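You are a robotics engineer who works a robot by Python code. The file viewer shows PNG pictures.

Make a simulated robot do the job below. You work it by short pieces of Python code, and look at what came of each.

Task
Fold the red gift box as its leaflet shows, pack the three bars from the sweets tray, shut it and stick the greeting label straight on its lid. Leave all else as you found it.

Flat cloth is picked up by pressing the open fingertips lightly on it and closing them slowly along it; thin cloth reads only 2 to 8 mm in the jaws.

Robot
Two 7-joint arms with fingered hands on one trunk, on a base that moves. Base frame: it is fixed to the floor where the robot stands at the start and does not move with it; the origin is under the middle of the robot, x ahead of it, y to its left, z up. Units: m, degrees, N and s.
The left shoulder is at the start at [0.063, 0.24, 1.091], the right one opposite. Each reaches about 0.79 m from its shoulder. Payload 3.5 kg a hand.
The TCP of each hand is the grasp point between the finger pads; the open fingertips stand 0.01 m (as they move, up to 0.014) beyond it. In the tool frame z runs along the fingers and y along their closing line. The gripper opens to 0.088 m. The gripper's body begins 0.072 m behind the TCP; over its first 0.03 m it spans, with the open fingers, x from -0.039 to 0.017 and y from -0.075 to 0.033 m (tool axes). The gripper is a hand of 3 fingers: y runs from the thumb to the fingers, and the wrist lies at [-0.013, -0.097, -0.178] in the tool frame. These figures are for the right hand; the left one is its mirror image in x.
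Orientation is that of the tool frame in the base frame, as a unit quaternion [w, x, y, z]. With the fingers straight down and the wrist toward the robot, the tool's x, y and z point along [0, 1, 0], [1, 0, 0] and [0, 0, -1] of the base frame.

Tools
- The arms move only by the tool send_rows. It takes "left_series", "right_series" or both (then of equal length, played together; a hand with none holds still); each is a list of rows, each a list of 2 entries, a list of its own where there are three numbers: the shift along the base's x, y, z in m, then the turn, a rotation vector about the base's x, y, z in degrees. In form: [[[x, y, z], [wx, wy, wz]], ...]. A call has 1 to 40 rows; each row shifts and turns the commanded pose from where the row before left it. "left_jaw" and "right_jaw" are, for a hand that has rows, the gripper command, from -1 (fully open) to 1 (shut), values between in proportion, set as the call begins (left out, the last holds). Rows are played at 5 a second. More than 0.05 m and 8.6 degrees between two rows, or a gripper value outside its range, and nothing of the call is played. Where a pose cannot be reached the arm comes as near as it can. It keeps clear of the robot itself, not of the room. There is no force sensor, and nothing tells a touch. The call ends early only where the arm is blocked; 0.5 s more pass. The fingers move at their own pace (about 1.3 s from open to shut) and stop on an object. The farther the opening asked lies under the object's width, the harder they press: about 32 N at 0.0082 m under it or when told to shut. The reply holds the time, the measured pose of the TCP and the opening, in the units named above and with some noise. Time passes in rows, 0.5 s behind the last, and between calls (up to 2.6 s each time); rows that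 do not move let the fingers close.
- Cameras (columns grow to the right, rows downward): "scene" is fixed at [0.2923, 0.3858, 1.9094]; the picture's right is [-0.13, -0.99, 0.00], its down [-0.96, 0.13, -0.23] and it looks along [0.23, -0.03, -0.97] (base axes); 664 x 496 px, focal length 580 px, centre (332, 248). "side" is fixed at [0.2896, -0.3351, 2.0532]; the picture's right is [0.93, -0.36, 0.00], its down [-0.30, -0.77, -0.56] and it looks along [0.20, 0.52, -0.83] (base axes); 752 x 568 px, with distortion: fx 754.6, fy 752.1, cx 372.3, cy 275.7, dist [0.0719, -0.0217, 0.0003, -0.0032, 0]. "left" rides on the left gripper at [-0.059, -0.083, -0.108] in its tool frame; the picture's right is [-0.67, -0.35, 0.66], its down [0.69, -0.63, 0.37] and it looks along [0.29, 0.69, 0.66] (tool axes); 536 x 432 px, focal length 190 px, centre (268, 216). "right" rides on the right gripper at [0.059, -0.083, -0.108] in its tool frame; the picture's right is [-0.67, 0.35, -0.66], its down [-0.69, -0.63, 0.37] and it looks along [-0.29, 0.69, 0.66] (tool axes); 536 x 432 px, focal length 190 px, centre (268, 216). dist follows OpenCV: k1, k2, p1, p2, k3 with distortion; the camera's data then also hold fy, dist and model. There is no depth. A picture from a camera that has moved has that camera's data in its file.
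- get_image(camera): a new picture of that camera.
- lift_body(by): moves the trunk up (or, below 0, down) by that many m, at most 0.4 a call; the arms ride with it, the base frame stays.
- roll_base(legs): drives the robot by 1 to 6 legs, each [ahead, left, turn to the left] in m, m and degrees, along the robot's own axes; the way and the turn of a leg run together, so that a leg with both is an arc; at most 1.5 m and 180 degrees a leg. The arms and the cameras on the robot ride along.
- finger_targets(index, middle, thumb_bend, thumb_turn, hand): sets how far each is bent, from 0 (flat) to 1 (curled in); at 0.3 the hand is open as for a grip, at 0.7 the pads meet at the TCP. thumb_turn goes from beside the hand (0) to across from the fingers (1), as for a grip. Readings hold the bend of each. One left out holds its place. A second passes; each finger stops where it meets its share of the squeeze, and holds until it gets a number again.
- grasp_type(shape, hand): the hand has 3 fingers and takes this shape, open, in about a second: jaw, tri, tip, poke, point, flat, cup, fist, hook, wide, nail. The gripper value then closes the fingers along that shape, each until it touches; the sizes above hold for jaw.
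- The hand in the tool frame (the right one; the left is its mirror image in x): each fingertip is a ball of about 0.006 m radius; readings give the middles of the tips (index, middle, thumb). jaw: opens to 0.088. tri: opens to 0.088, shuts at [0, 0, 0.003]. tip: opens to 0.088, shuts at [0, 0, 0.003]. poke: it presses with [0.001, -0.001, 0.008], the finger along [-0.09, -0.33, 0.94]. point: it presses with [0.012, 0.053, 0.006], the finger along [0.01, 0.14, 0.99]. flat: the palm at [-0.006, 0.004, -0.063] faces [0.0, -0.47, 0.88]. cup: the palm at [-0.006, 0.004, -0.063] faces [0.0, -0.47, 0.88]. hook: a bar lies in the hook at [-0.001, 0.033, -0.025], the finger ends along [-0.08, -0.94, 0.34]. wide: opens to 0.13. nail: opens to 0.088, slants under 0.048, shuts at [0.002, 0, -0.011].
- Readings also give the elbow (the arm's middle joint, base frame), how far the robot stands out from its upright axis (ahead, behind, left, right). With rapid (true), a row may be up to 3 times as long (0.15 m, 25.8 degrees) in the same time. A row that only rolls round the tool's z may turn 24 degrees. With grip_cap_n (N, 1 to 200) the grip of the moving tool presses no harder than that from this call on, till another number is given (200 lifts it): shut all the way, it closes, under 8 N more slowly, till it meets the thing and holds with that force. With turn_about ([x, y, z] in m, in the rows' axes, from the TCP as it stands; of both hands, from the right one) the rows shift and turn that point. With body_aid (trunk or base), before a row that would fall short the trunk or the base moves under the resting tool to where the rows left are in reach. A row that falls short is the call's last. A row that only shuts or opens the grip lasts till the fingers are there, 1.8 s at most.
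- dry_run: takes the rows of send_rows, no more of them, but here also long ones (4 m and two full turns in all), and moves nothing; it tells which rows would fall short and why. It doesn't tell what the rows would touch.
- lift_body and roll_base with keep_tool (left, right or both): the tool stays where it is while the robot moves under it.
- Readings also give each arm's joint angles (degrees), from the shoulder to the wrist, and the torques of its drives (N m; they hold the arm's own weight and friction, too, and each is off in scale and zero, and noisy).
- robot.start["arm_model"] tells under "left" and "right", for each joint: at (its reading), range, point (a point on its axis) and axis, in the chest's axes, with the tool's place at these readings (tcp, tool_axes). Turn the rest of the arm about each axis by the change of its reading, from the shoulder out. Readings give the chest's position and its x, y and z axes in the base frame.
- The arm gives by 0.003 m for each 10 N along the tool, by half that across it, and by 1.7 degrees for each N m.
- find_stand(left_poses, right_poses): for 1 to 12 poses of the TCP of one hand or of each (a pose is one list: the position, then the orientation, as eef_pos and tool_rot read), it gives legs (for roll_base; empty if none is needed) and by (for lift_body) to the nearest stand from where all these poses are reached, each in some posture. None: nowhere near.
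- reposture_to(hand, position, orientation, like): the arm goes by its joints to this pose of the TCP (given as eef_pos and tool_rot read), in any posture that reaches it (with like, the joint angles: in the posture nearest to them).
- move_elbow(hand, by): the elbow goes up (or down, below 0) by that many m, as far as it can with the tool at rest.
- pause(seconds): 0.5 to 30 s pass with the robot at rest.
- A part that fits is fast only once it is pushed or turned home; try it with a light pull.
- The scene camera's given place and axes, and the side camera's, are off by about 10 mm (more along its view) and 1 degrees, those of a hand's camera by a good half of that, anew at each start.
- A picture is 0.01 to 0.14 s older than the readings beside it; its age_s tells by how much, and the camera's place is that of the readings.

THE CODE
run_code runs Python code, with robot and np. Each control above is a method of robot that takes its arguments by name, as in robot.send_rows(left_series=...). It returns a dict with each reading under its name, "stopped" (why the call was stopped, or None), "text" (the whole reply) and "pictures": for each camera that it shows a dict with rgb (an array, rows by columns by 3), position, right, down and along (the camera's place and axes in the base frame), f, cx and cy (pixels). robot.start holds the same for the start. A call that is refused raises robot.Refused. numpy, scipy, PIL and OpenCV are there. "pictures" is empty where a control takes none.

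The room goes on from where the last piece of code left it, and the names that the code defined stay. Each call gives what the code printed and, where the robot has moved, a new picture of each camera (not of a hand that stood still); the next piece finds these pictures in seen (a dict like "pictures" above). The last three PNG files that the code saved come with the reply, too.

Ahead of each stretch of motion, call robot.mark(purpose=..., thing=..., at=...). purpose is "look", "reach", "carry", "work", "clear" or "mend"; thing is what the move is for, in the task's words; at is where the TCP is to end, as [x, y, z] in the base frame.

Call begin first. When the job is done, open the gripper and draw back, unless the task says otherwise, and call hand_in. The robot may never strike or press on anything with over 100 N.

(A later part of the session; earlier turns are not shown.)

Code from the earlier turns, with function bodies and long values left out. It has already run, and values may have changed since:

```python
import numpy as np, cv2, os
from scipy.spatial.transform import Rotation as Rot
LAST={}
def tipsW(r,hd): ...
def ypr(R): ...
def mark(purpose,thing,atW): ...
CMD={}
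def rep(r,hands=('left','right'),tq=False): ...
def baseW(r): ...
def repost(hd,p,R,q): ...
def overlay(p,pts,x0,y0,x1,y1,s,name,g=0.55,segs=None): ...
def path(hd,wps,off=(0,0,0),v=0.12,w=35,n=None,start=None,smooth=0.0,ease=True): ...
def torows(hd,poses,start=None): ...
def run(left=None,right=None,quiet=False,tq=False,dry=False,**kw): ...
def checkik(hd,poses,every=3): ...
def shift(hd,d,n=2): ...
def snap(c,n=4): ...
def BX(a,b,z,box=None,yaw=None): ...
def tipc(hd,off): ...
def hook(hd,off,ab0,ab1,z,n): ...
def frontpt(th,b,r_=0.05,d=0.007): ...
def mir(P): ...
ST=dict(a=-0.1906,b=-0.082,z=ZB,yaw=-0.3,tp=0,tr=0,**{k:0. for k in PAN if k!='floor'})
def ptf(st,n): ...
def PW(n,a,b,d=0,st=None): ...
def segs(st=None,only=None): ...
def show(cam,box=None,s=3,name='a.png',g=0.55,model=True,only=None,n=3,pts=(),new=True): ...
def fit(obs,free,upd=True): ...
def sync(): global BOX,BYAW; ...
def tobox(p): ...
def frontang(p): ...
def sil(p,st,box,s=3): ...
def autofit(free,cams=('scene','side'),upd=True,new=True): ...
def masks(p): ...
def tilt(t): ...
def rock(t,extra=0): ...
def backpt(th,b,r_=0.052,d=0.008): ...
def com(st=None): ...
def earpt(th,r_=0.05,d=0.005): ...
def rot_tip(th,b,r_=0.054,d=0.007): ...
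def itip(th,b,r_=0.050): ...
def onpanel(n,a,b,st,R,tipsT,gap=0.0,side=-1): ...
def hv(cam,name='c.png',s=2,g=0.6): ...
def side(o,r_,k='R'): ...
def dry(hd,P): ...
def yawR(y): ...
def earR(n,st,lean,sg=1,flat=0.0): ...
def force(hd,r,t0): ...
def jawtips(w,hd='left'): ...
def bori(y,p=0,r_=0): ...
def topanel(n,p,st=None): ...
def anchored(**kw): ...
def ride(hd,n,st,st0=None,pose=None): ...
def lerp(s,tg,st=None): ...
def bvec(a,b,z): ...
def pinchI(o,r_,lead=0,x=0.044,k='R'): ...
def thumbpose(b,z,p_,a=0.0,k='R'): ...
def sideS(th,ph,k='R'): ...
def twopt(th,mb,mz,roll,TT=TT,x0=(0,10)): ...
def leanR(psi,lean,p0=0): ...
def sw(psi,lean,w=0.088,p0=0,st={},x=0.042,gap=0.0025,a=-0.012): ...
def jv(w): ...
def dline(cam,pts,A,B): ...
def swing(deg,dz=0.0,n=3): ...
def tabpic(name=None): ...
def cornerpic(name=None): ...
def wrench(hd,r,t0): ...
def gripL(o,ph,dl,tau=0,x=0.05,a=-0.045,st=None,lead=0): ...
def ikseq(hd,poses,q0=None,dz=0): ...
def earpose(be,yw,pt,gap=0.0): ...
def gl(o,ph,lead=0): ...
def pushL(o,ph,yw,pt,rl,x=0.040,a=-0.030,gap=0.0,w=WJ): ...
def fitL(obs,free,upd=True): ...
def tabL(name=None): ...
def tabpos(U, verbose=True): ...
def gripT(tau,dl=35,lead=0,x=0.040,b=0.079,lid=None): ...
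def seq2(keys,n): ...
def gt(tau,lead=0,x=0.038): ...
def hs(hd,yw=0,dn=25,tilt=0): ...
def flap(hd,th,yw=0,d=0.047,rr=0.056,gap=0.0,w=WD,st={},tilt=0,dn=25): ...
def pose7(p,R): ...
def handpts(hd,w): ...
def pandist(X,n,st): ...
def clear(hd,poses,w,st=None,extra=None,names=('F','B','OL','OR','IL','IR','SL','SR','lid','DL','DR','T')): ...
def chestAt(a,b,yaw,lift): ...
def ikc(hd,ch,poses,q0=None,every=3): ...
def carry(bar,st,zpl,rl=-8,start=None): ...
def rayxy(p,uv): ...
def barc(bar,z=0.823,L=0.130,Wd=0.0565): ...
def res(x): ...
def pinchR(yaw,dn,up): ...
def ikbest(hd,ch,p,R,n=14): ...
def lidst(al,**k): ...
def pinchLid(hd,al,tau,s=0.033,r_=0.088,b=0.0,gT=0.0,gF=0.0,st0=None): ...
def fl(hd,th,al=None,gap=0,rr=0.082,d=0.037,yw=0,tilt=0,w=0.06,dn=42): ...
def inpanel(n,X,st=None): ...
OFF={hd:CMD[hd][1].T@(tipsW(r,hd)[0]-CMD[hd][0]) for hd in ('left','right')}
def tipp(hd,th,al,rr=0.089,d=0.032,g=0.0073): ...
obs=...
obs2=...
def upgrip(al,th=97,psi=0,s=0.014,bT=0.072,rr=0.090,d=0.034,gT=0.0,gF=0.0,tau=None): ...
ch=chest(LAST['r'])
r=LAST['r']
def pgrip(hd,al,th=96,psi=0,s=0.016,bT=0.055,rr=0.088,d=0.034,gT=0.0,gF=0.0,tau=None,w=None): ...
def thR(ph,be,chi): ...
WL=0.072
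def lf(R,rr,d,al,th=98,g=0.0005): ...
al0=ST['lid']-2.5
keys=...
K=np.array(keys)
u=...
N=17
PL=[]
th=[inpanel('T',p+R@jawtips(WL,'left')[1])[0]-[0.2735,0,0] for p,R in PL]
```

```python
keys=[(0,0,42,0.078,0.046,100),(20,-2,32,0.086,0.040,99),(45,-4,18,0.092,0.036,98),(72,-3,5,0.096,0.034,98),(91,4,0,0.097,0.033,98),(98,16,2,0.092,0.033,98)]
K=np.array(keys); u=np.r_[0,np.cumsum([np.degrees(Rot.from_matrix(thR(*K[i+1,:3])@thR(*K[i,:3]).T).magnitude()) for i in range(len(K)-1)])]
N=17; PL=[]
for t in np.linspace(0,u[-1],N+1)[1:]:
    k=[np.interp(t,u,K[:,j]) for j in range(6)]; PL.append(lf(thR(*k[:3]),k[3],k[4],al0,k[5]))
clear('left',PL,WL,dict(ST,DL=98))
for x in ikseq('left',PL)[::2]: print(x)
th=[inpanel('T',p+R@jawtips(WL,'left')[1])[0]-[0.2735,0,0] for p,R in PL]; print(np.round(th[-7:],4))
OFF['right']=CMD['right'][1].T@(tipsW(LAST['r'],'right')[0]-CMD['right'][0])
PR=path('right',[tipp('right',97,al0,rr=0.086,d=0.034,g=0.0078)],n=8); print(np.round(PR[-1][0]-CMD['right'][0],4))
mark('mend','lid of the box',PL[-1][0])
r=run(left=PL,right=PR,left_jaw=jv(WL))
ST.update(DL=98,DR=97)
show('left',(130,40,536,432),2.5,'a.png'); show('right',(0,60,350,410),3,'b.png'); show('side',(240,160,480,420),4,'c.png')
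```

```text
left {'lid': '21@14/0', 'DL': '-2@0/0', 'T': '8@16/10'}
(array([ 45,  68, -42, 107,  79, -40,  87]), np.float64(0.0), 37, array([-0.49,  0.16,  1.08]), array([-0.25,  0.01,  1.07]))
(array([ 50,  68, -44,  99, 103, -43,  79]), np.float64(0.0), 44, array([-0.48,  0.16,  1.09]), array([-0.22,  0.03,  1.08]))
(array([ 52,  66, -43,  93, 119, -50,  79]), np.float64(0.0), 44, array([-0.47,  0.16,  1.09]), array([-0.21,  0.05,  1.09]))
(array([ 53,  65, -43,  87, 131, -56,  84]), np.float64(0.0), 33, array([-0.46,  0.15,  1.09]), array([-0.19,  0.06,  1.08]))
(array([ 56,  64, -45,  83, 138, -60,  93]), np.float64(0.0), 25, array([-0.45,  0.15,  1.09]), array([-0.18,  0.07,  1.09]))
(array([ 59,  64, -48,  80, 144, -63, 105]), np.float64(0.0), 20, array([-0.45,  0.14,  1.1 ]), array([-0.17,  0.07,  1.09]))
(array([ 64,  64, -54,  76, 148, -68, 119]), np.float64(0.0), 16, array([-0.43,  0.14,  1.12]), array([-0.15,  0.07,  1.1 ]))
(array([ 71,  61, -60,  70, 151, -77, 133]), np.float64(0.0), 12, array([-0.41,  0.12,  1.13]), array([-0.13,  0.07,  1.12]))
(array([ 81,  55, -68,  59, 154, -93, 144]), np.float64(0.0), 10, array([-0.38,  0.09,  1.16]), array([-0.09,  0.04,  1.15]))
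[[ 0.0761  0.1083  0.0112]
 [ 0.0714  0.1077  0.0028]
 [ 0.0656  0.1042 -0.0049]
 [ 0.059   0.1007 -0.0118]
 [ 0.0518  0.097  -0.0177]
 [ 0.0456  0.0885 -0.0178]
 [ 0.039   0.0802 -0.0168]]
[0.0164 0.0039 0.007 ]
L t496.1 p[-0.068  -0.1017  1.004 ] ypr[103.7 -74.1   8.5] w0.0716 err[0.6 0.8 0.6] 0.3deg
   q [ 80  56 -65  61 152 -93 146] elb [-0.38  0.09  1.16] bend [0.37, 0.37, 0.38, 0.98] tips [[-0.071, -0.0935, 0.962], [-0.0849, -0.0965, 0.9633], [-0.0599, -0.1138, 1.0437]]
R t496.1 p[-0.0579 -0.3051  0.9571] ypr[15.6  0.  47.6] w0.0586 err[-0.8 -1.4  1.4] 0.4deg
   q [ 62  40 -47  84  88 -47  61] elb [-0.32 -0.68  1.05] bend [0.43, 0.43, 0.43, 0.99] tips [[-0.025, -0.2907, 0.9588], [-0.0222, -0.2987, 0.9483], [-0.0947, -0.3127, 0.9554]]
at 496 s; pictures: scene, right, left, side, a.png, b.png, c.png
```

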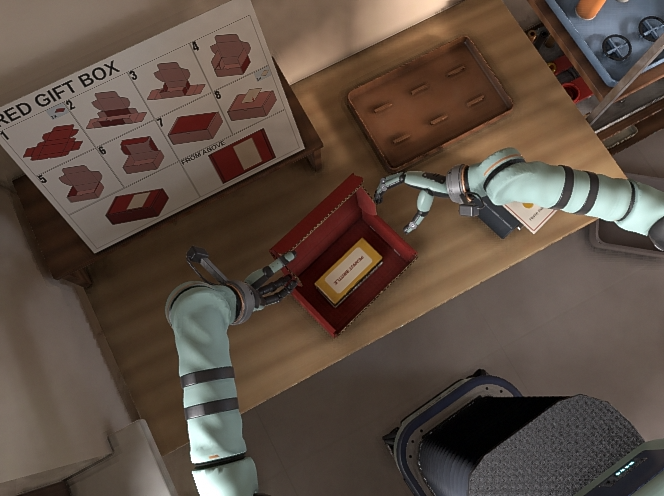

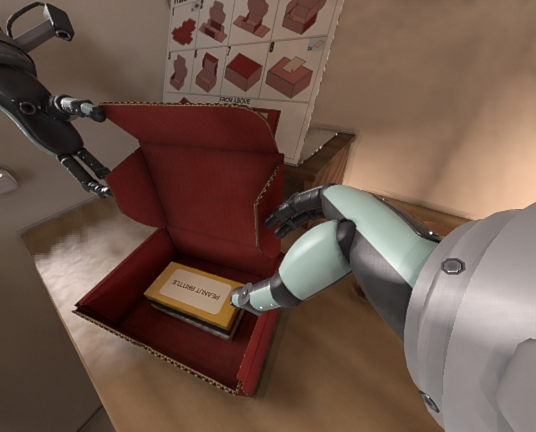

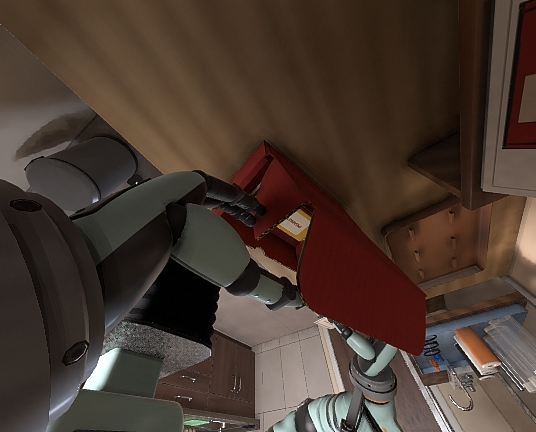

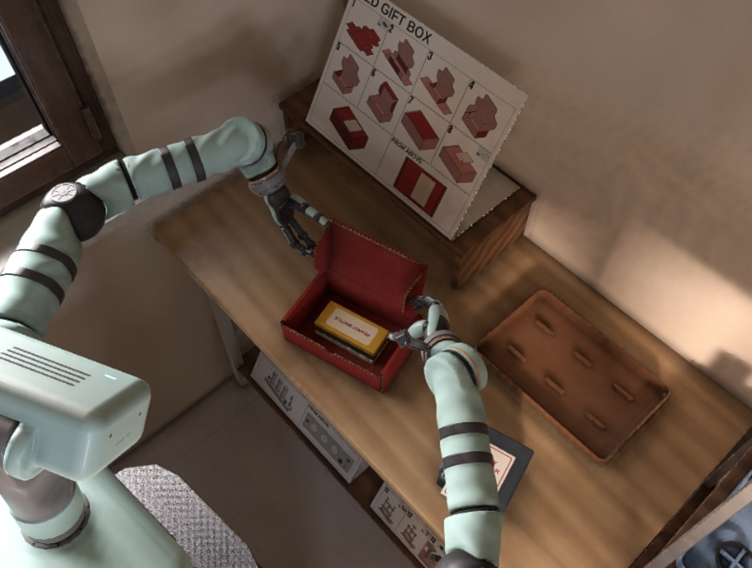

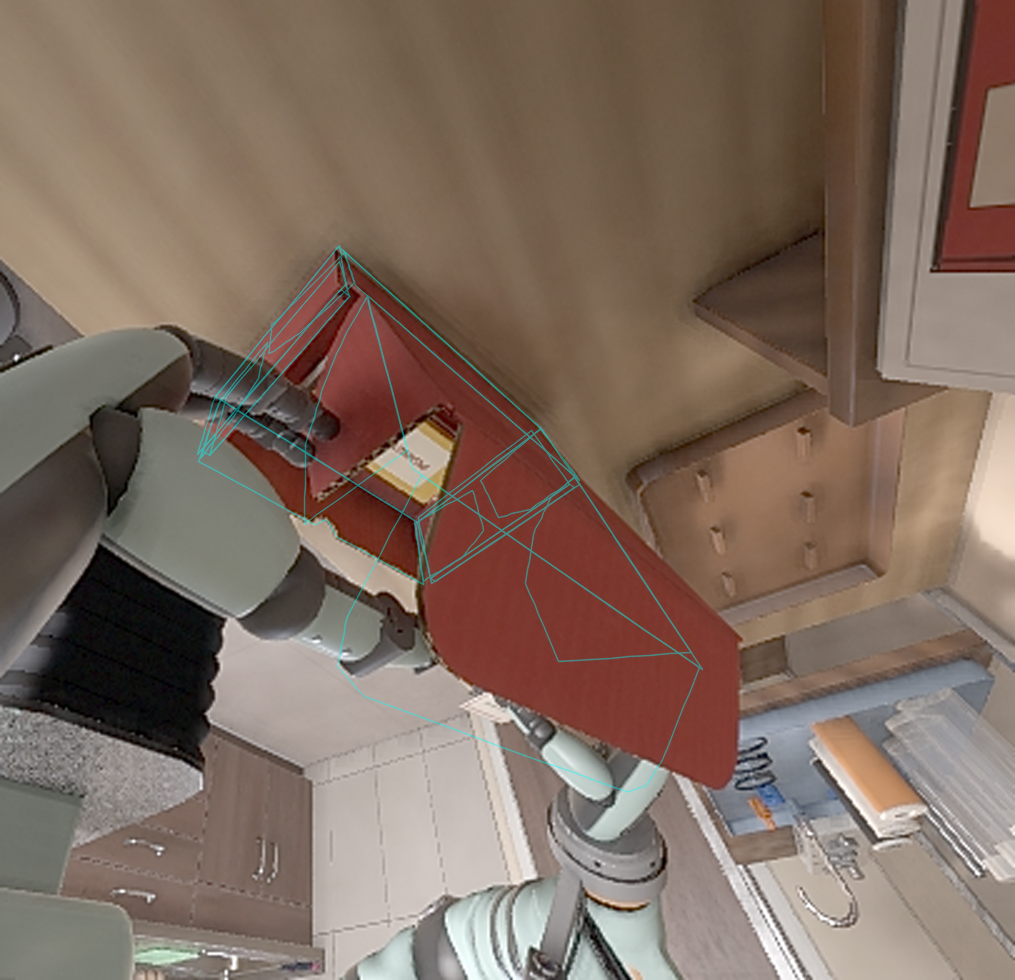

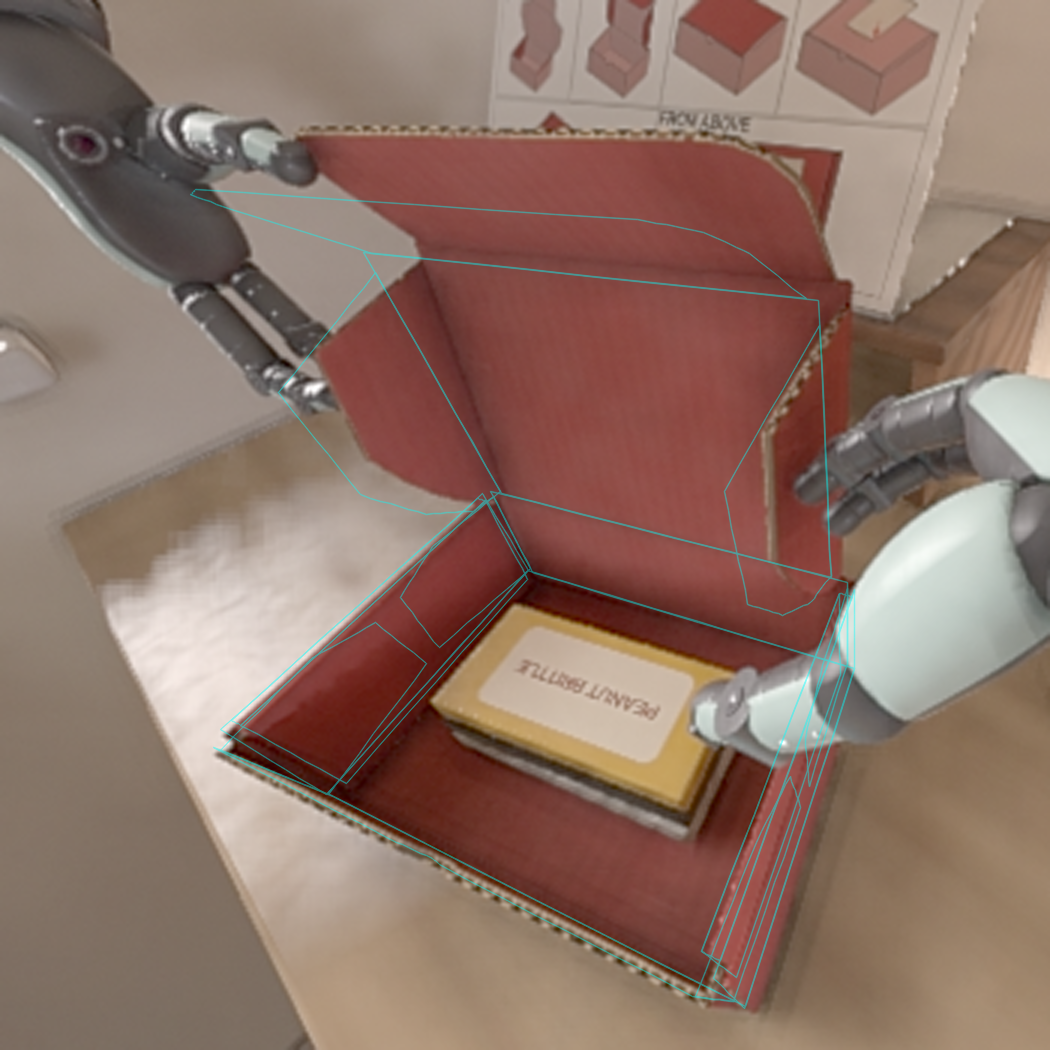

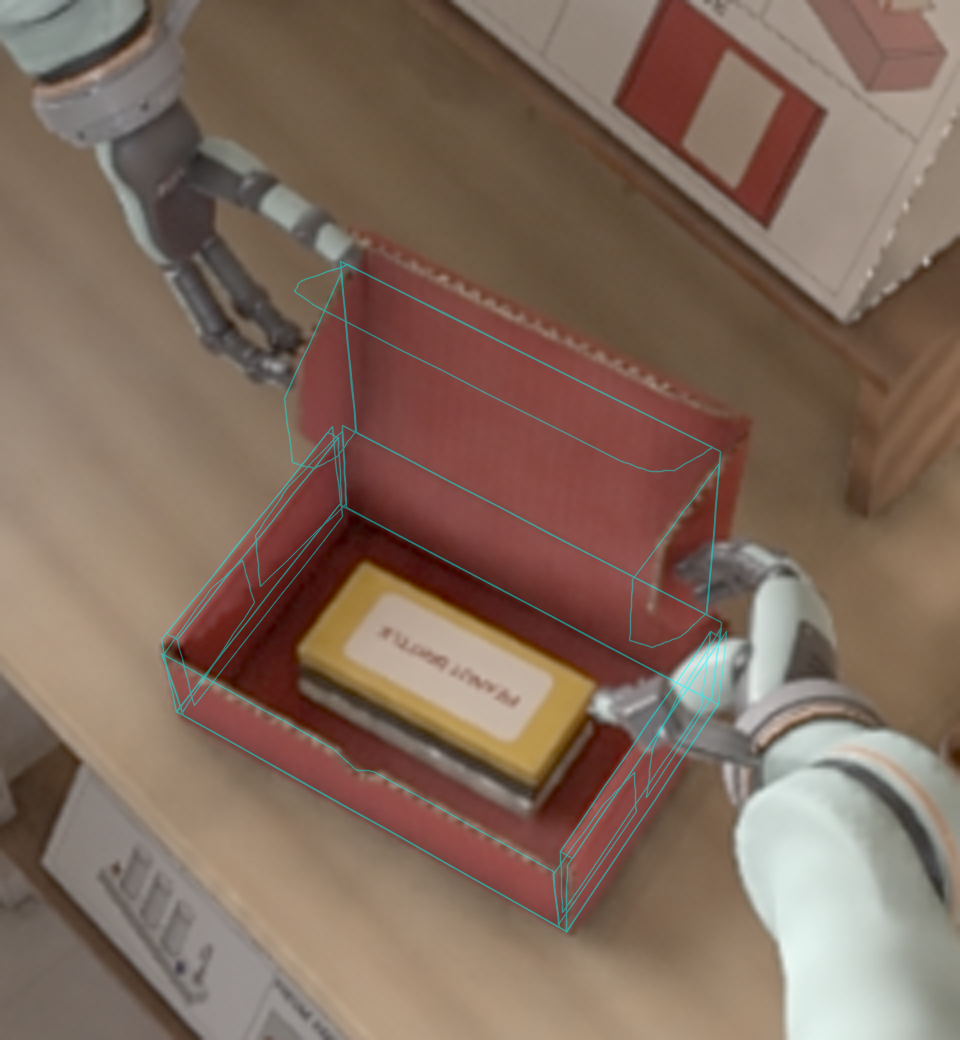

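```python
obs=[('left',(316,498),'DL',0.246,0.157),('left',(454,405),'lid',0.2735,0.097),('left',(742,640),'lid',0.2735,-0.097),('left',(339,247),'floor',0.0695,0.111),
('right',(319,346),'DL',0.246,0.157),('right',(415,241),'lid',0.2735,0.097),('right',(851,282),'lid',0.2735,-0.097),('right',(766,432),'DR',0.246,-0.157),('right',(216,752),'F',-0.137,0.105),('right',(705,1005),'F',-0.137,-0.105),('right',(297,131),'T',0.333,0.083),('right',(735,143),'T',0.335,-0.075),('side',(750,420),'lid',0.2735,-0.097),('side',(165,655),'F',-0.137,0.105)]
fitL(obs,['a','b','yaw','lid','DL','DR','T'])
r=LAST['r']
for hd,n in (('left','DL'),('right','DR')): print(hd,np.round(inpanel(n,tipsW(r,hd))-[0.1385,0.097 if hd=='left' else -0.097,0],4).tolist())
print('thumb in T',np.round(inpanel('T',tipsW(r,'left')[2])-[0.2735,0,0],4))
show('left',(200,150,450,400),4,'a.png',new=False,pts=list(tipsW(r,'left'))); show('right',(0,60,350,410),3,'b.png',new=False,pts=list(tipsW(r,'left'))); show('scene',(230,150,430,360),5,'c.png',pts=list(tipsW(r,'left')))
```

```text
{'a': -0.0886, 'b': -0.2069, 'yaw': 15.649, 'lid': -7.6474, 'DL': 89.8794, 'DR': 93.9884, 'T': 47.4119} [ 2.6  3.6  9.4  4.3  4.6  1.5 -0.7  0.4 -6.6 -1.   0.4 -1.1 -1.1 -2.1
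  0.5 -2.4 -0.5  0.2 -1.4 -0.8 -4.2  0.2 -6.7 -3.4  0.5 -0.6 -0.   0.7]
left [[0.0852, 0.0406, -0.0074], [0.0841, 0.0548, -0.0082], [0.1666, 0.0498, 0.0152]]
right [[0.0806, -0.0486, -0.0042], [0.0703, -0.0457, -0.0125], [0.0643, -0.1196, -0.0116]]
thumb in T [[0.0581 0.0819 0.0105]]
at 496 s; pictures: a.png, b.png, c.png
```

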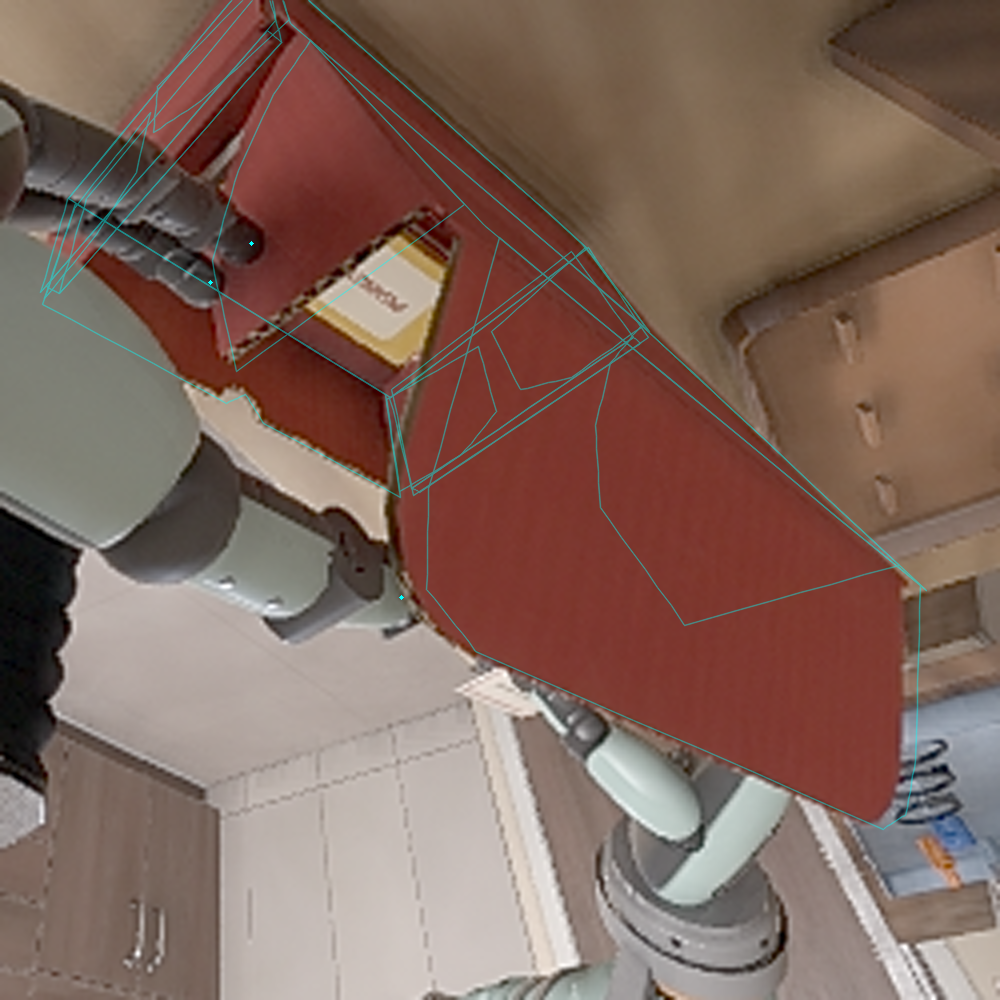

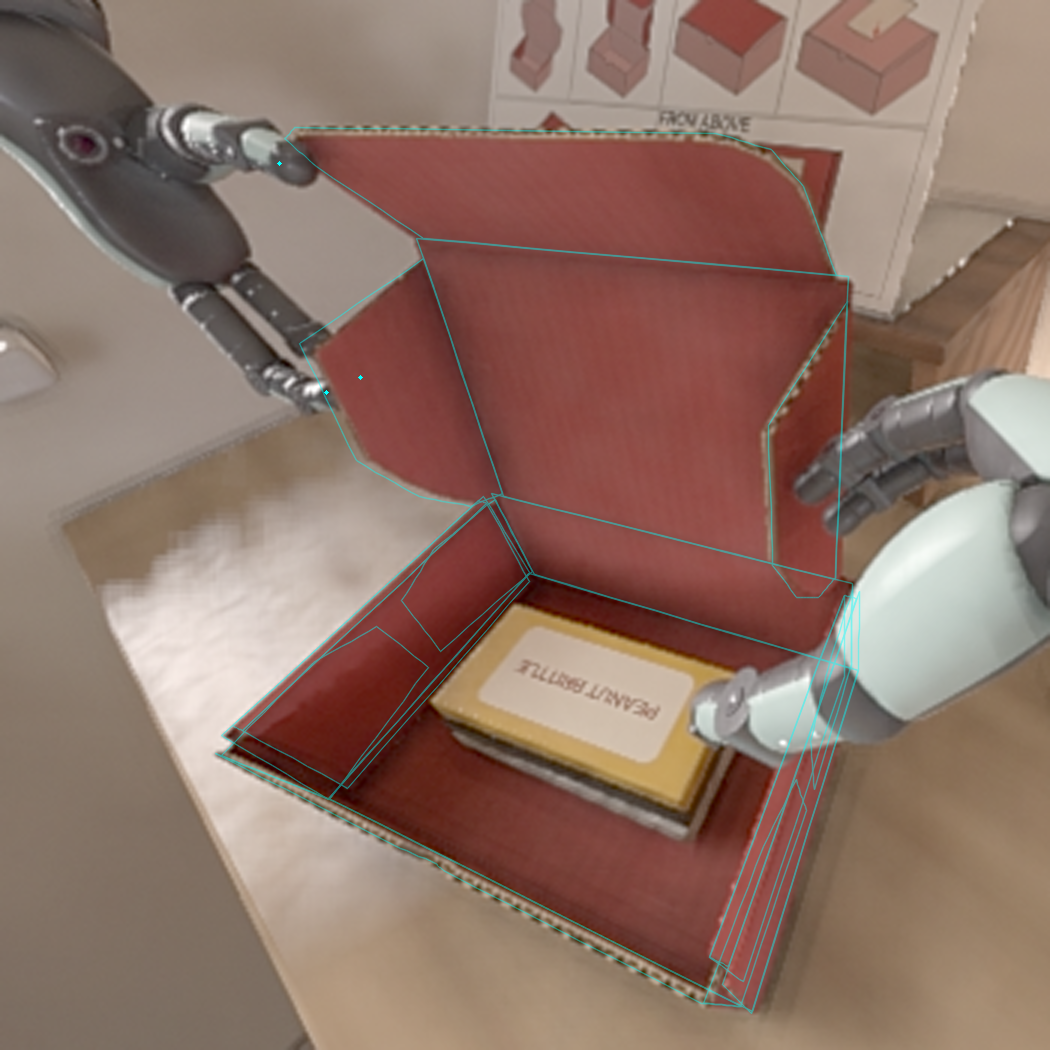

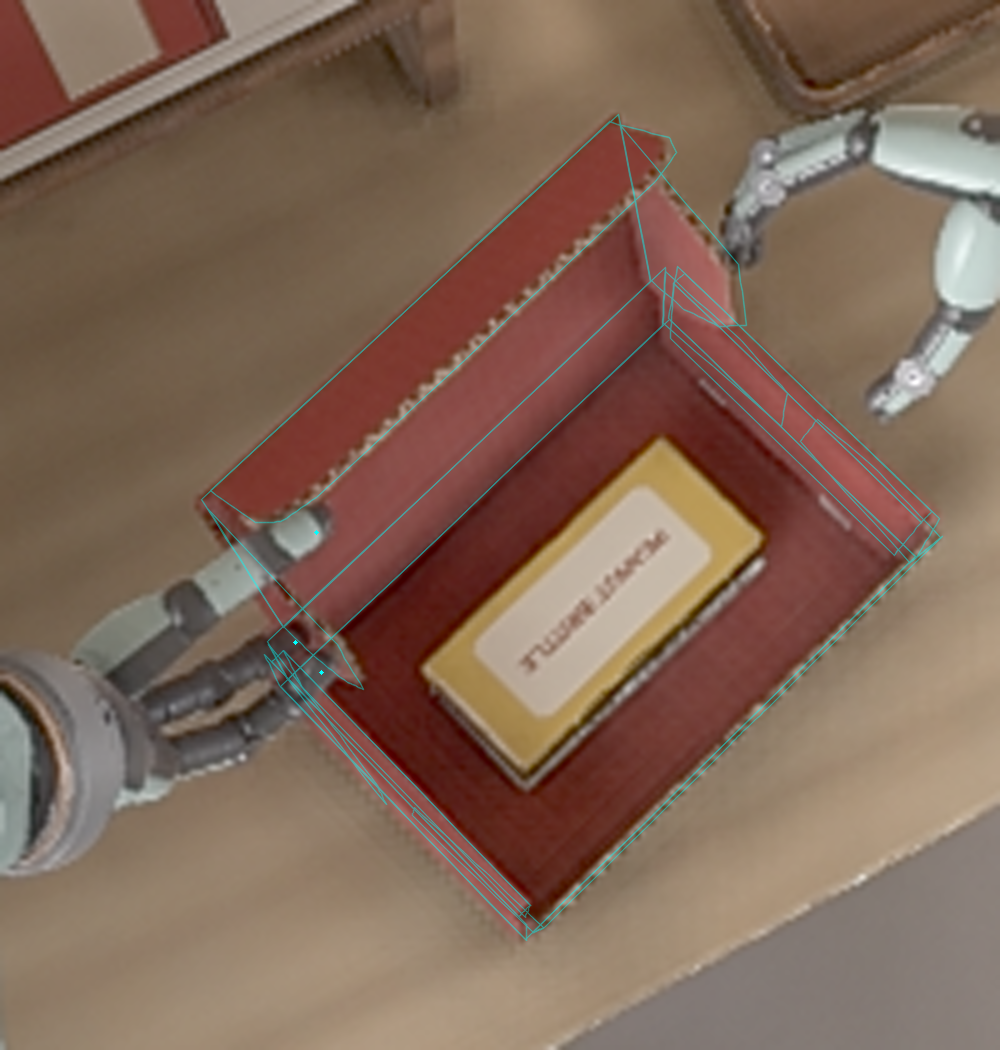

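```python
ST.update(a=-0.0886,b=-0.2064,yaw=15.5); sync()
def lfw(R,rr,d,al,w,th=97,g=0.0005): return onpanel('DL',0.1385+rr,0.097+d,dict(lidst(al),DL=th),R,jawtips(w,'left')[0],gap=g)
def thT(pose,w,al,tau): return inpanel('T',pose[0]+pose[1]@jawtips(w,'left')[1],dict(ST,**lidst(al,T=tau)))[0]-[0.2735,0,0]
print('now',np.round(CMD['left'][0]-lfw(CMD['left'][1],0.0847,0.0477,-10,0.072)[0],4))
A1=[lfw(thR(98,b,1),0.087,d,-9,0.072) for b,d in ((11,0.046),(4,0.044),(-2,0.042),(-5,0.040))]
A2=[lfw(thR(p,b,0),rr,d,-8,w) for p,b,rr,d,w in ((98,-5,0.089,0.037,0.08),(99,-5,0.092,0.034,0.088),(100,-2,0.094,0.032,0.088),(101,4,0.094,0.031,0.088),(101,10,0.092,0.030,0.088),(101,15,0.090,0.030,0.088))]
for P,w in ((A1,0.072),(A2,0.088)):
    for al,tau in ((-10,48),(-6,53)): print(al,np.round([thT(p,w,al,tau) for p in P],3).tolist())
for x in ikseq('left',A1+A2): print(x)
dry('left',A1+A2)
```

```text
now [-0.0011  0.0031  0.0001]
-10 [[0.059, 0.086, 0.008], [0.059, 0.097, 0.005], [0.057, 0.106, 0.004], [0.055, 0.11, 0.003]]
-6 [[0.052, 0.086, -0.007], [0.051, 0.097, -0.009], [0.049, 0.106, -0.01], [0.047, 0.11, -0.011]]
-10 [[0.064, 0.112, -0.007], [0.065, 0.112, -0.016], [0.064, 0.107, -0.02], [0.062, 0.097, -0.022], [0.059, 0.087, -0.02], [0.057, 0.078, -0.018]]
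-6 [[0.054, 0.112, -0.023], [0.054, 0.112, -0.031], [0.052, 0.107, -0.035], [0.05, 0.097, -0.037], [0.047, 0.087, -0.035], [0.045, 0.078, -0.032]]
(array([ 77,  56, -63,  61, 153, -90, 143]), np.float64(0.0), 10, array([-0.39,  0.1 ,  1.14]), array([-0.1 ,  0.05,  1.13]))
(array([ 73,  56, -59,  60, 157, -88, 138]), np.float64(0.0), 7, array([-0.39,  0.1 ,  1.13]), array([-0.11,  0.07,  1.11]))
(array([ 70,  56, -56,  59, 160, -87, 133]), np.float64(0.0), 3, array([-0.4 ,  0.11,  1.11]), array([-0.11,  0.08,  1.1 ]))
(array([ 68,  55, -54,  57, 162, -87, 132]), np.float64(0.0002), 2, array([-0.4 ,  0.1 ,  1.11]), array([-0.11,  0.09,  1.09]))
(array([ 68,  56, -54,  58, 162, -86, 132]), np.float64(0.0001), 2, array([-0.4 ,  0.11,  1.11]), array([-0.11,  0.09,  1.09]))
(array([ 69,  55, -53,  56, 162, -89, 134]), np.float64(0.0002), 2, array([-0.4 ,  0.1 ,  1.11]), array([-0.11,  0.09,  1.1 ]))
(array([ 72,  54, -55,  53, 161, -91, 137]), np.float64(0.0), 2, array([-0.39,  0.1 ,  1.12]), array([-0.1 ,  0.09,  1.11]))
(array([ 76,  53, -59,  51, 160, -95, 142]), np.float64(0.0), 4, array([-0.38,  0.08,  1.13]), array([-0.09,  0.08,  1.13]))
(array([ 80,  51, -62,  50, 157, -97, 145]), np.float64(0.0), 7, array([-0.37,  0.07,  1.14]), array([-0.08,  0.06,  1.14]))
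(array([  82,   50,  -64,   49,  155, -100,  147]), np.float64(0.0), 9, array([-0.36,  0.07,  1.15]), array([-0.08,  0.05,  1.15]))
every row is in reach
left fingertips at the last pose, as now bent (base frame): [[0.497, 0.446, 0.971], [0.486, 0.438, 0.973], [0.518, 0.436, 1.052]]
at 496 s; pictures: scene, side
```

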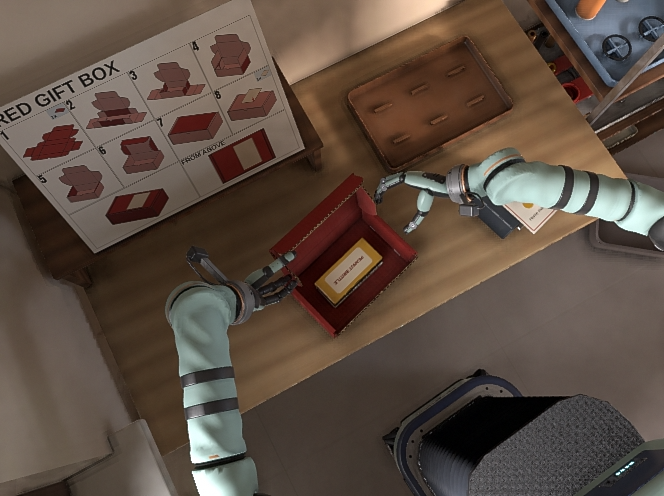

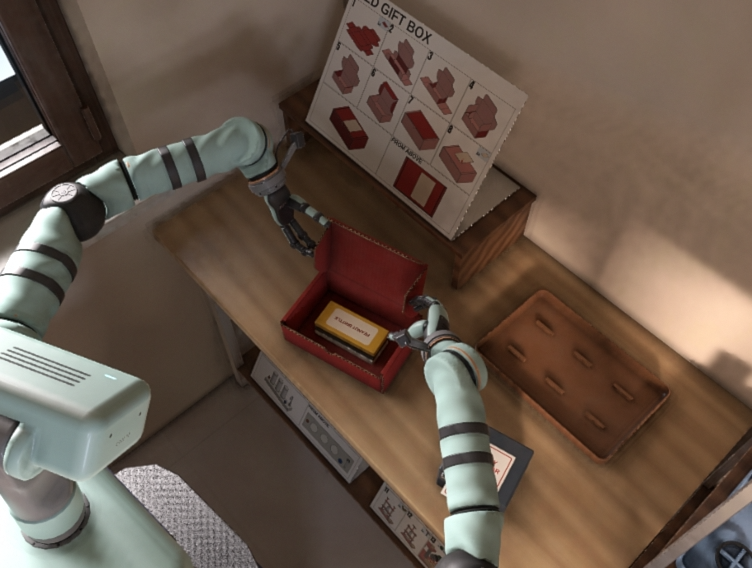

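```python
A1=[lfw(thR(98,b,1),0.086,0.047,-10,0.072,th=95) for b in (11,4,-1,-3)]
A2=[lfw(thR(p,b,0),rr,d,-10,w,th=95) for p,b,rr,d,w in ((98,-3,0.088,0.046,0.08),(99,-3,0.092,0.045,0.088),(100,-2,0.095,0.044,0.088),(101,4,0.095,0.043,0.088),(102,10,0.094,0.042,0.088),(102,16,0.092,0.042,0.088))]
for P,w in ((A1,0.072),(A2,0.088)):
    for al,tau in ((-12,50),(-8,52)): print(al,np.round([thT(p,w,al,tau) for p in P],3).tolist())
mark('mend','lid of the box',A2[-1][0])
r=run(left=A1,quiet=True)
r=run(left=A2[:3],left_jaw=-1)
ST.update(lidst(-10,T=52,DL=95))
show('left',(200,150,450,400),4,'a.png',pts=list(tipsW(r,'left'))); show('right',(0,60,350,410),3,'b.png',pts=list(tipsW(r,'left')))
```

```text
-12 [[0.062, 0.088, 0.01], [0.063, 0.098, 0.01], [0.063, 0.105, 0.01], [0.063, 0.108, 0.01]]
-8 [[0.055, 0.088, -0.002], [0.056, 0.098, -0.003], [0.056, 0.105, -0.003], [0.056, 0.108, -0.002]]
-12 [[0.072, 0.109, -0.001], [0.075, 0.109, -0.009], [0.075, 0.107, -0.013], [0.073, 0.097, -0.015], [0.07, 0.087, -0.015], [0.067, 0.076, -0.012]]
-8 [[0.064, 0.109, -0.014], [0.066, 0.109, -0.022], [0.066, 0.107, -0.026], [0.064, 0.097, -0.028], [0.06, 0.087, -0.028], [0.058, 0.076, -0.024]]
L t498.3 p[-0.064  -0.0894  1.0202] ypr[105.6 -91.8  10.2] w0.0860 err[-0.6 -0.5 -0.8] 0.3deg
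   q [ 67  54 -46  60 155 -93 143] elb [-0.4   0.1   1.11] bend [0.3, 0.28, 0.33, 0.97] tips [[-0.066, -0.0931, 0.9696], [-0.0806, -0.0989, 0.9715], [-0.0557, -0.0864, 1.0692]]
at 498 s; pictures: scene, left, side, a.png, b.png
```

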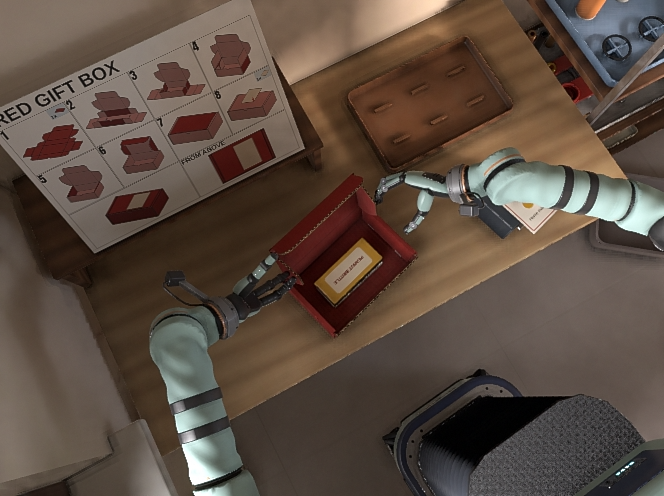

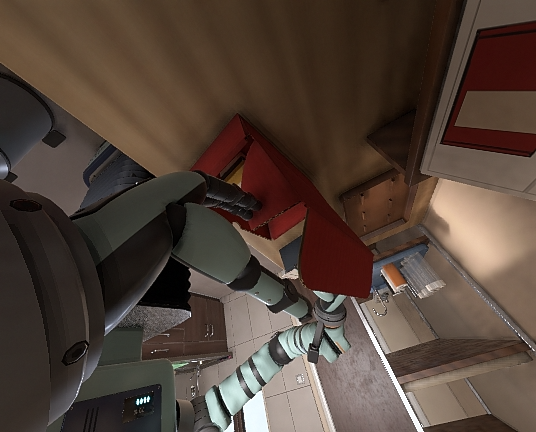

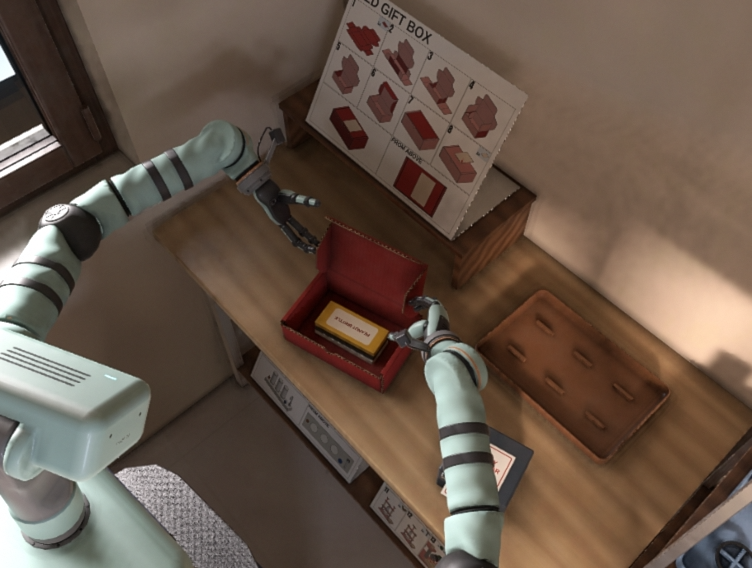

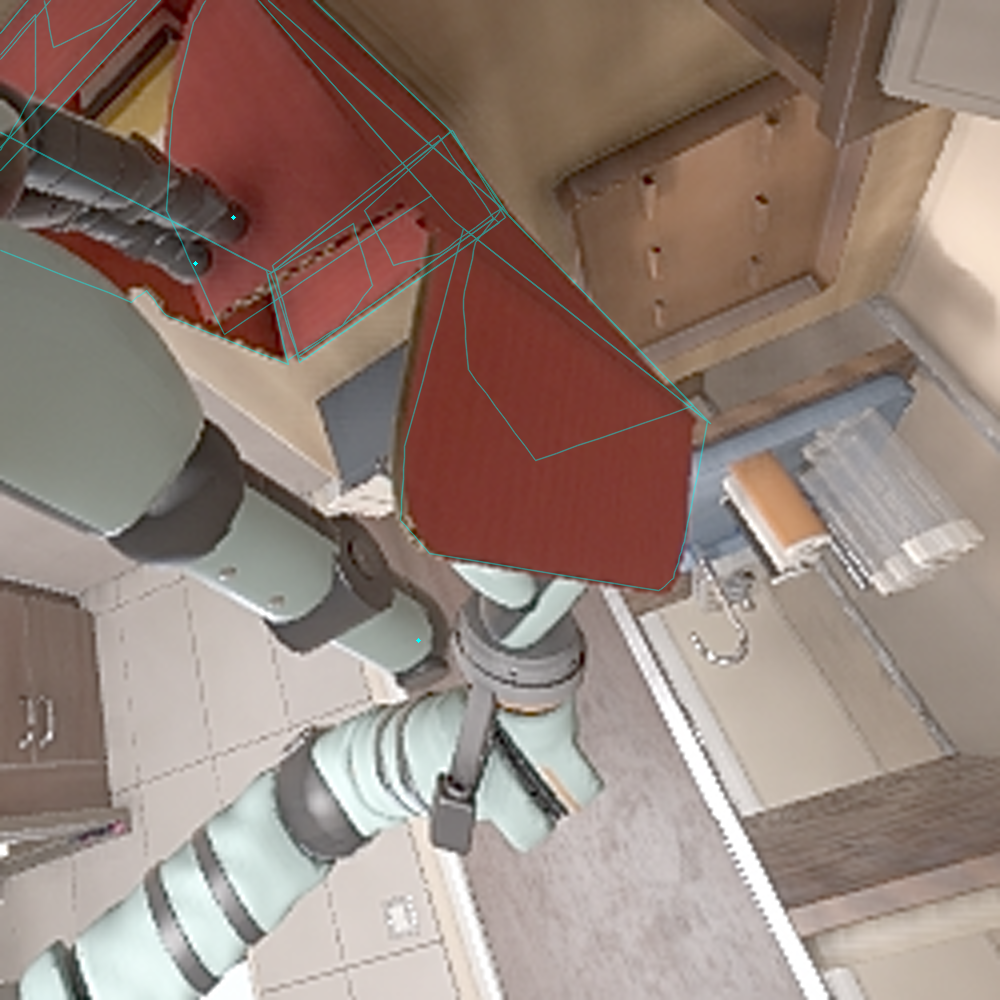

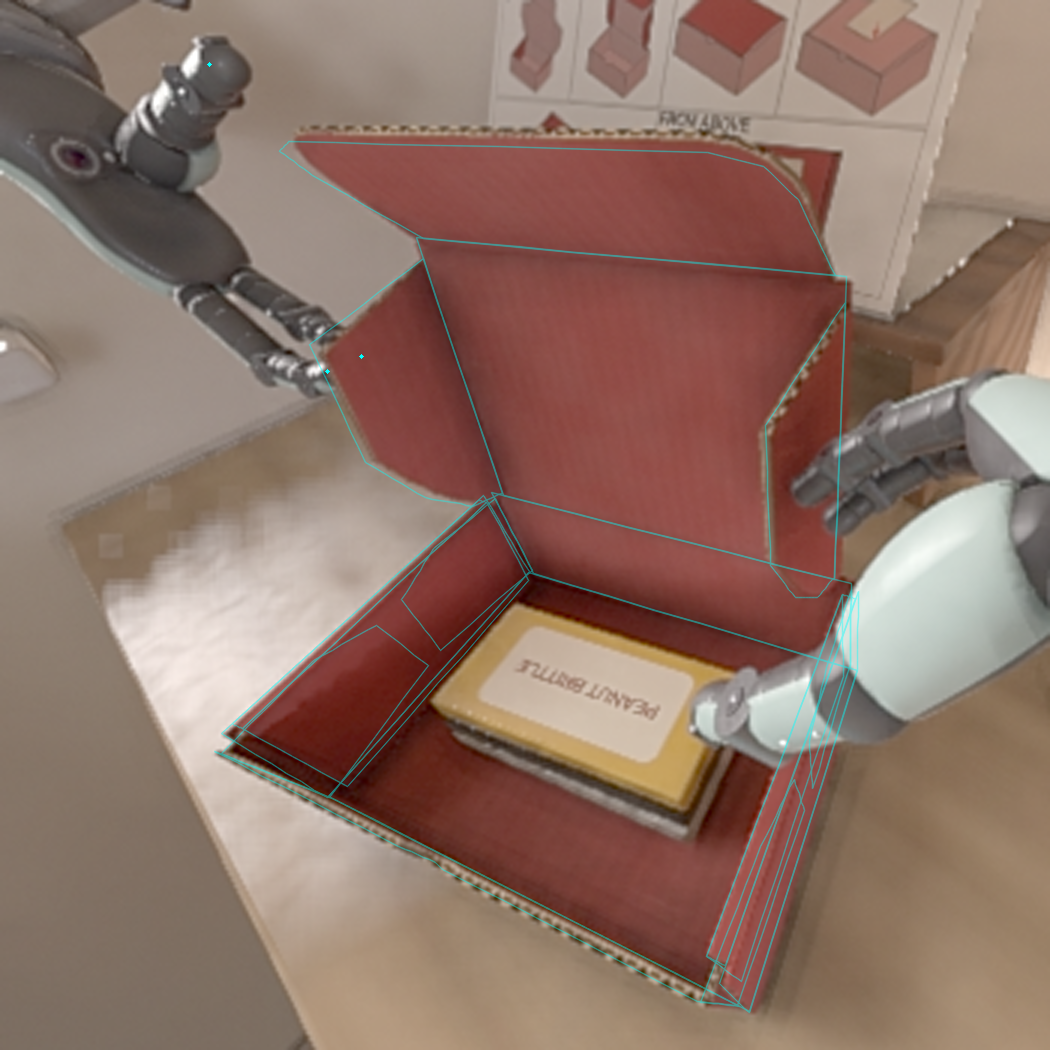

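```python
ST['T']=48
def land(R,d,al,tau,w,gT=0.0,th=96):
    lo,hi=0.04,0.12
    for _ in range(25):
        m=(lo+hi)/2; p=lfw(R,m,d,al,w,th)
        if thT(p,w,al,tau)[2]<-0.0075-gT: hi=m
        else: lo=m
    return p,m,thT(p,w,al,tau)
for ph,be,chi in ((108,16,0),(110,16,-6),(113,15,-6),(113,15,-12)):
    P=[lfw(thR(p,b,c),rr,d,-10,0.088,th=95) for p,b,c,rr,d in ((102,3,chi*0.3,0.095,0.043),((102+ph)/2,8,chi*0.6,0.094,0.042),(ph,be,chi,0.090,0.040))]
    p,m,t=land(thR(ph,be,chi),0.039,-10,48,0.072); print((ph,be,chi),round(m,4),np.round(t,4)); P.append(p)
    for x in ikseq('left',P): print('  ',x)
```

```text
(108, 16, 0) 0.0886 [ 0.0423  0.0804 -0.0075]
   (array([ 72,  52, -49,  54, 155, -98, 147]), np.float64(0.0), 9, array([-0.38,  0.09,  1.12]), array([-0.1 ,  0.08,  1.13]))
   (array([  77,   49,  -53,   48,  156, -105,  151]), np.float64(0.0001), 7, array([-0.37,  0.07,  1.13]), array([-0.08,  0.07,  1.14]))
   (array([  83,   43,  -58,   37,  157, -115,  155]), np.float64(0.0), 6, array([-0.35,  0.04,  1.15]), array([-0.06,  0.05,  1.15]))
   (array([  82,   44,  -58,   38,  156, -113,  155]), np.float64(0.0001), 7, array([-0.35,  0.04,  1.14]), array([-0.06,  0.05,  1.14]))
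(110, 16, -6) 0.0867 [ 0.0387  0.0799 -0.0075]
   (array([ 71,  53, -49,  57, 153, -95, 148]), np.float64(0.0), 10, array([-0.39,  0.09,  1.12]), array([-0.1 ,  0.07,  1.13]))
   (array([  76,   51,  -53,   53,  154, -100,  154]), np.float64(0.0), 10, array([-0.37,  0.08,  1.13]), array([-0.09,  0.06,  1.14]))
   (array([  82,   47,  -58,   46,  153, -107,  160]), np.float64(0.0001), 10, array([-0.36,  0.05,  1.15]), array([-0.07,  0.04,  1.16]))
   (array([  80,   48,  -58,   47,  153, -106,  159]), np.float64(0.0001), 11, array([-0.36,  0.06,  1.14]), array([-0.07,  0.04,  1.15]))
(113, 15, -6) 0.0834 [ 0.033   0.0813 -0.0075]
   (array([ 71,  53, -49,  57, 153, -95, 148]), np.float64(0.0), 10, array([-0.39,  0.09,  1.12]), array([-0.1 ,  0.07,  1.13]))
   (array([  76,   50,  -54,   50,  155, -102,  155]), np.float64(0.0001), 8, array([-0.37,  0.08,  1.13]), array([-0.08,  0.06,  1.14]))
   (array([  83,   45,  -59,   39,  157, -112,  161]), np.float64(0.0), 6, array([-0.35,  0.04,  1.15]), array([-0.06,  0.05,  1.15]))
   (array([  81,   45,  -59,   41,  156, -110,  160]), np.float64(0.0002), 8, array([-0.35,  0.05,  1.14]), array([-0.06,  0.05,  1.14]))
(113, 15, -12) 0.0836 [ 0.0334  0.0821 -0.0075]
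   (array([ 70,  55, -49,  60, 151, -92, 149]), np.float64(0.0), 12, array([-0.39,  0.1 ,  1.12]), array([-0.11,  0.07,  1.13]))
   (array([ 75,  53, -54,  56, 152, -96, 157]), np.float64(0.0001), 12, array([-0.38,  0.09,  1.13]), array([-0.09,  0.06,  1.14]))
   (array([  81,   50,  -59,   51,  151, -102,  166]), np.float64(0.0001), 6, array([-0.36,  0.07,  1.15]), array([-0.08,  0.04,  1.16]))
   (array([  79,   50,  -59,   52,  150, -100,  165]), np.float64(0.0002), 7, array([-0.37,  0.07,  1.14]), array([-0.08,  0.04,  1.14]))
at 498 s; pictures: none, as the robot has not moved
```

```python
WL=0.072
P=[lfw(thR(p,b,c),rr,d,-10,0.088,th=95) for p,b,c,rr,d in ((103,3,-2,0.095,0.043),(107,8,-4,0.094,0.042),(111,13,-5,0.092,0.041),(113,17,-6,0.088,0.040))]
sched=[(-10,113,18,-6,0.039,48),(-7,111,18,-5,0.036,52),(-3,108,18,-3,0.033,55),(2,103,18,0,0.031,57),(7,98,18,3,0.030,59),(12,93,18,6,0.030,60)]
Q=[]
for al,ph,be,chi,d,tau in sched:
    p,m,t=land(thR(ph,be,chi),d,al,tau,WL); Q.append(p); print(al,round(m,4),np.round(t,4))
for x in ikseq('left',P+Q): print('  ',x)
r=run(left=P,quiet=True)
OFF['right']=CMD['right'][1].T@(tipsW(robot.pause(seconds=0.5) if False else LAST['r'],'right')[0]-CMD['right'][0])
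print(np.round(inpanel('DR',tipsW(LAST['r'],'right'))-[0.1385,-0.097,0],4))
PR=[tipp('right',96,al,rr=rr,d=d,g=0.0075) for al,rr,d in ((-10,0.081,0.048),(-10,0.081,0.048),(-7,0.082,0.045),(-3,0.083,0.041),(2,0.084,0.038),(7,0.085,0.036),(12,0.086,0.035))]
print(np.round(PR[0][0]-CMD['right'][0],4))
mark('work','lid of the box',Q[-1][0])
r=run(left=[Q[0]]+Q,right=PR,left_jaw=jv(WL))
ST.update(lidst(12,T=60,DL=96,DR=96))
show('left',(200,130,450,380),4,'a.png',pts=list(tipsW(r,'left'))); show('right',(0,60,350,410),3,'b.png',pts=list(tipsW(r,'left'))); show('side',(240,160,480,420),4,'c.png')
```

```text
-10 0.0848 [ 0.0334  0.077  -0.0075]
-7 0.0788 [ 0.0254  0.0774 -0.0075]
-3 0.0746 [ 0.0187  0.0779 -0.0075]
2 0.0725 [ 0.0156  0.0784 -0.0075]
7 0.0713 [ 0.0137  0.0787 -0.0075]
12 0.0711 [ 0.0134  0.0789 -0.0075]
   (array([ 72,  53, -50,  56, 154, -96, 148]), np.float64(0.0), 10, array([-0.39,  0.09,  1.12]), array([-0.1 ,  0.07,  1.13]))
   (array([  76,   51,  -54,   52,  154, -101,  155]), np.float64(0.0), 9, array([-0.37,  0.08,  1.13]), array([-0.09,  0.06,  1.14]))
   (array([  81,   47,  -57,   43,  156, -108,  159]), np.float64(0.0001), 7, array([-0.36,  0.05,  1.14]), array([-0.07,  0.05,  1.15]))
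   (array([  84,   44,  -60,   38,  157, -113,  162]), np.float64(0.0001), 7, array([-0.34,  0.04,  1.15]), array([-0.06,  0.04,  1.15]))
   (array([  83,   44,  -60,   39,  156, -112,  161]), np.float64(0.0001), 8, array([-0.35,  0.04,  1.15]), array([-0.06,  0.04,  1.15]))
   (array([  81,   45,  -60,   43,  153, -109,  159]), np.float64(0.0), 10, array([-0.35,  0.05,  1.14]), array([-0.06,  0.04,  1.14]))
   (array([  79,   47,  -59,   47,  151, -106,  156]), np.float64(0.0), 12, array([-0.36,  0.06,  1.13]), array([-0.07,  0.04,  1.13]))
   (array([  77,   49,  -57,   54,  148, -102,  152]), np.float64(0.0), 16, array([-0.37,  0.07,  1.13]), array([-0.08,  0.04,  1.13]))
   (array([ 74,  52, -56,  59, 145, -98, 149]), np.float64(0.0), 19, array([-0.38,  0.08,  1.12]), array([-0.09,  0.03,  1.12]))
   (array([ 72,  54, -55,  65, 141, -94, 145]), np.float64(0.0), 22, array([-0.39,  0.09,  1.12]), array([-0.11,  0.03,  1.12]))
[[ 0.08   -0.0482 -0.004 ]
 [ 0.0705 -0.0455 -0.0133]
 [ 0.0646 -0.1194 -0.0125]]
[ 0.0005 -0.0018  0.001 ]
L t501.5 p[-0.0819 -0.1086  0.9761] ypr[100.1 -72.5   5. ] w0.0665 err[ 0.6 -0.2  1.4] 0.4deg
   q [ 72  54 -54  66 141 -94 147] elb [-0.39  0.1   1.12] bend [0.45, 0.41, 0.37, 0.98] tips [[-0.0821, -0.1012, 0.9429], [-0.0954, -0.1019, 0.9403], [-0.0749, -0.1229, 1.0147]]
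R t501.5 p[-0.0742 -0.3128  0.9467] ypr[15.3 -0.  47.8] w0.0609 err[ 0.4 -0.9  1.4] 0.2deg
   q [ 59  42 -47  88  85 -46  64] elb [-0.32 -0.69  1.04] bend [0.42, 0.43, 0.43, 0.99] tips [[-0.0407, -0.2981, 0.9473], [-0.0385, -0.3065, 0.9379], [-0.111, -0.3202, 0.9451]]
at 502 s; pictures: scene, right, left, side, a.png, b.png, c.png
```

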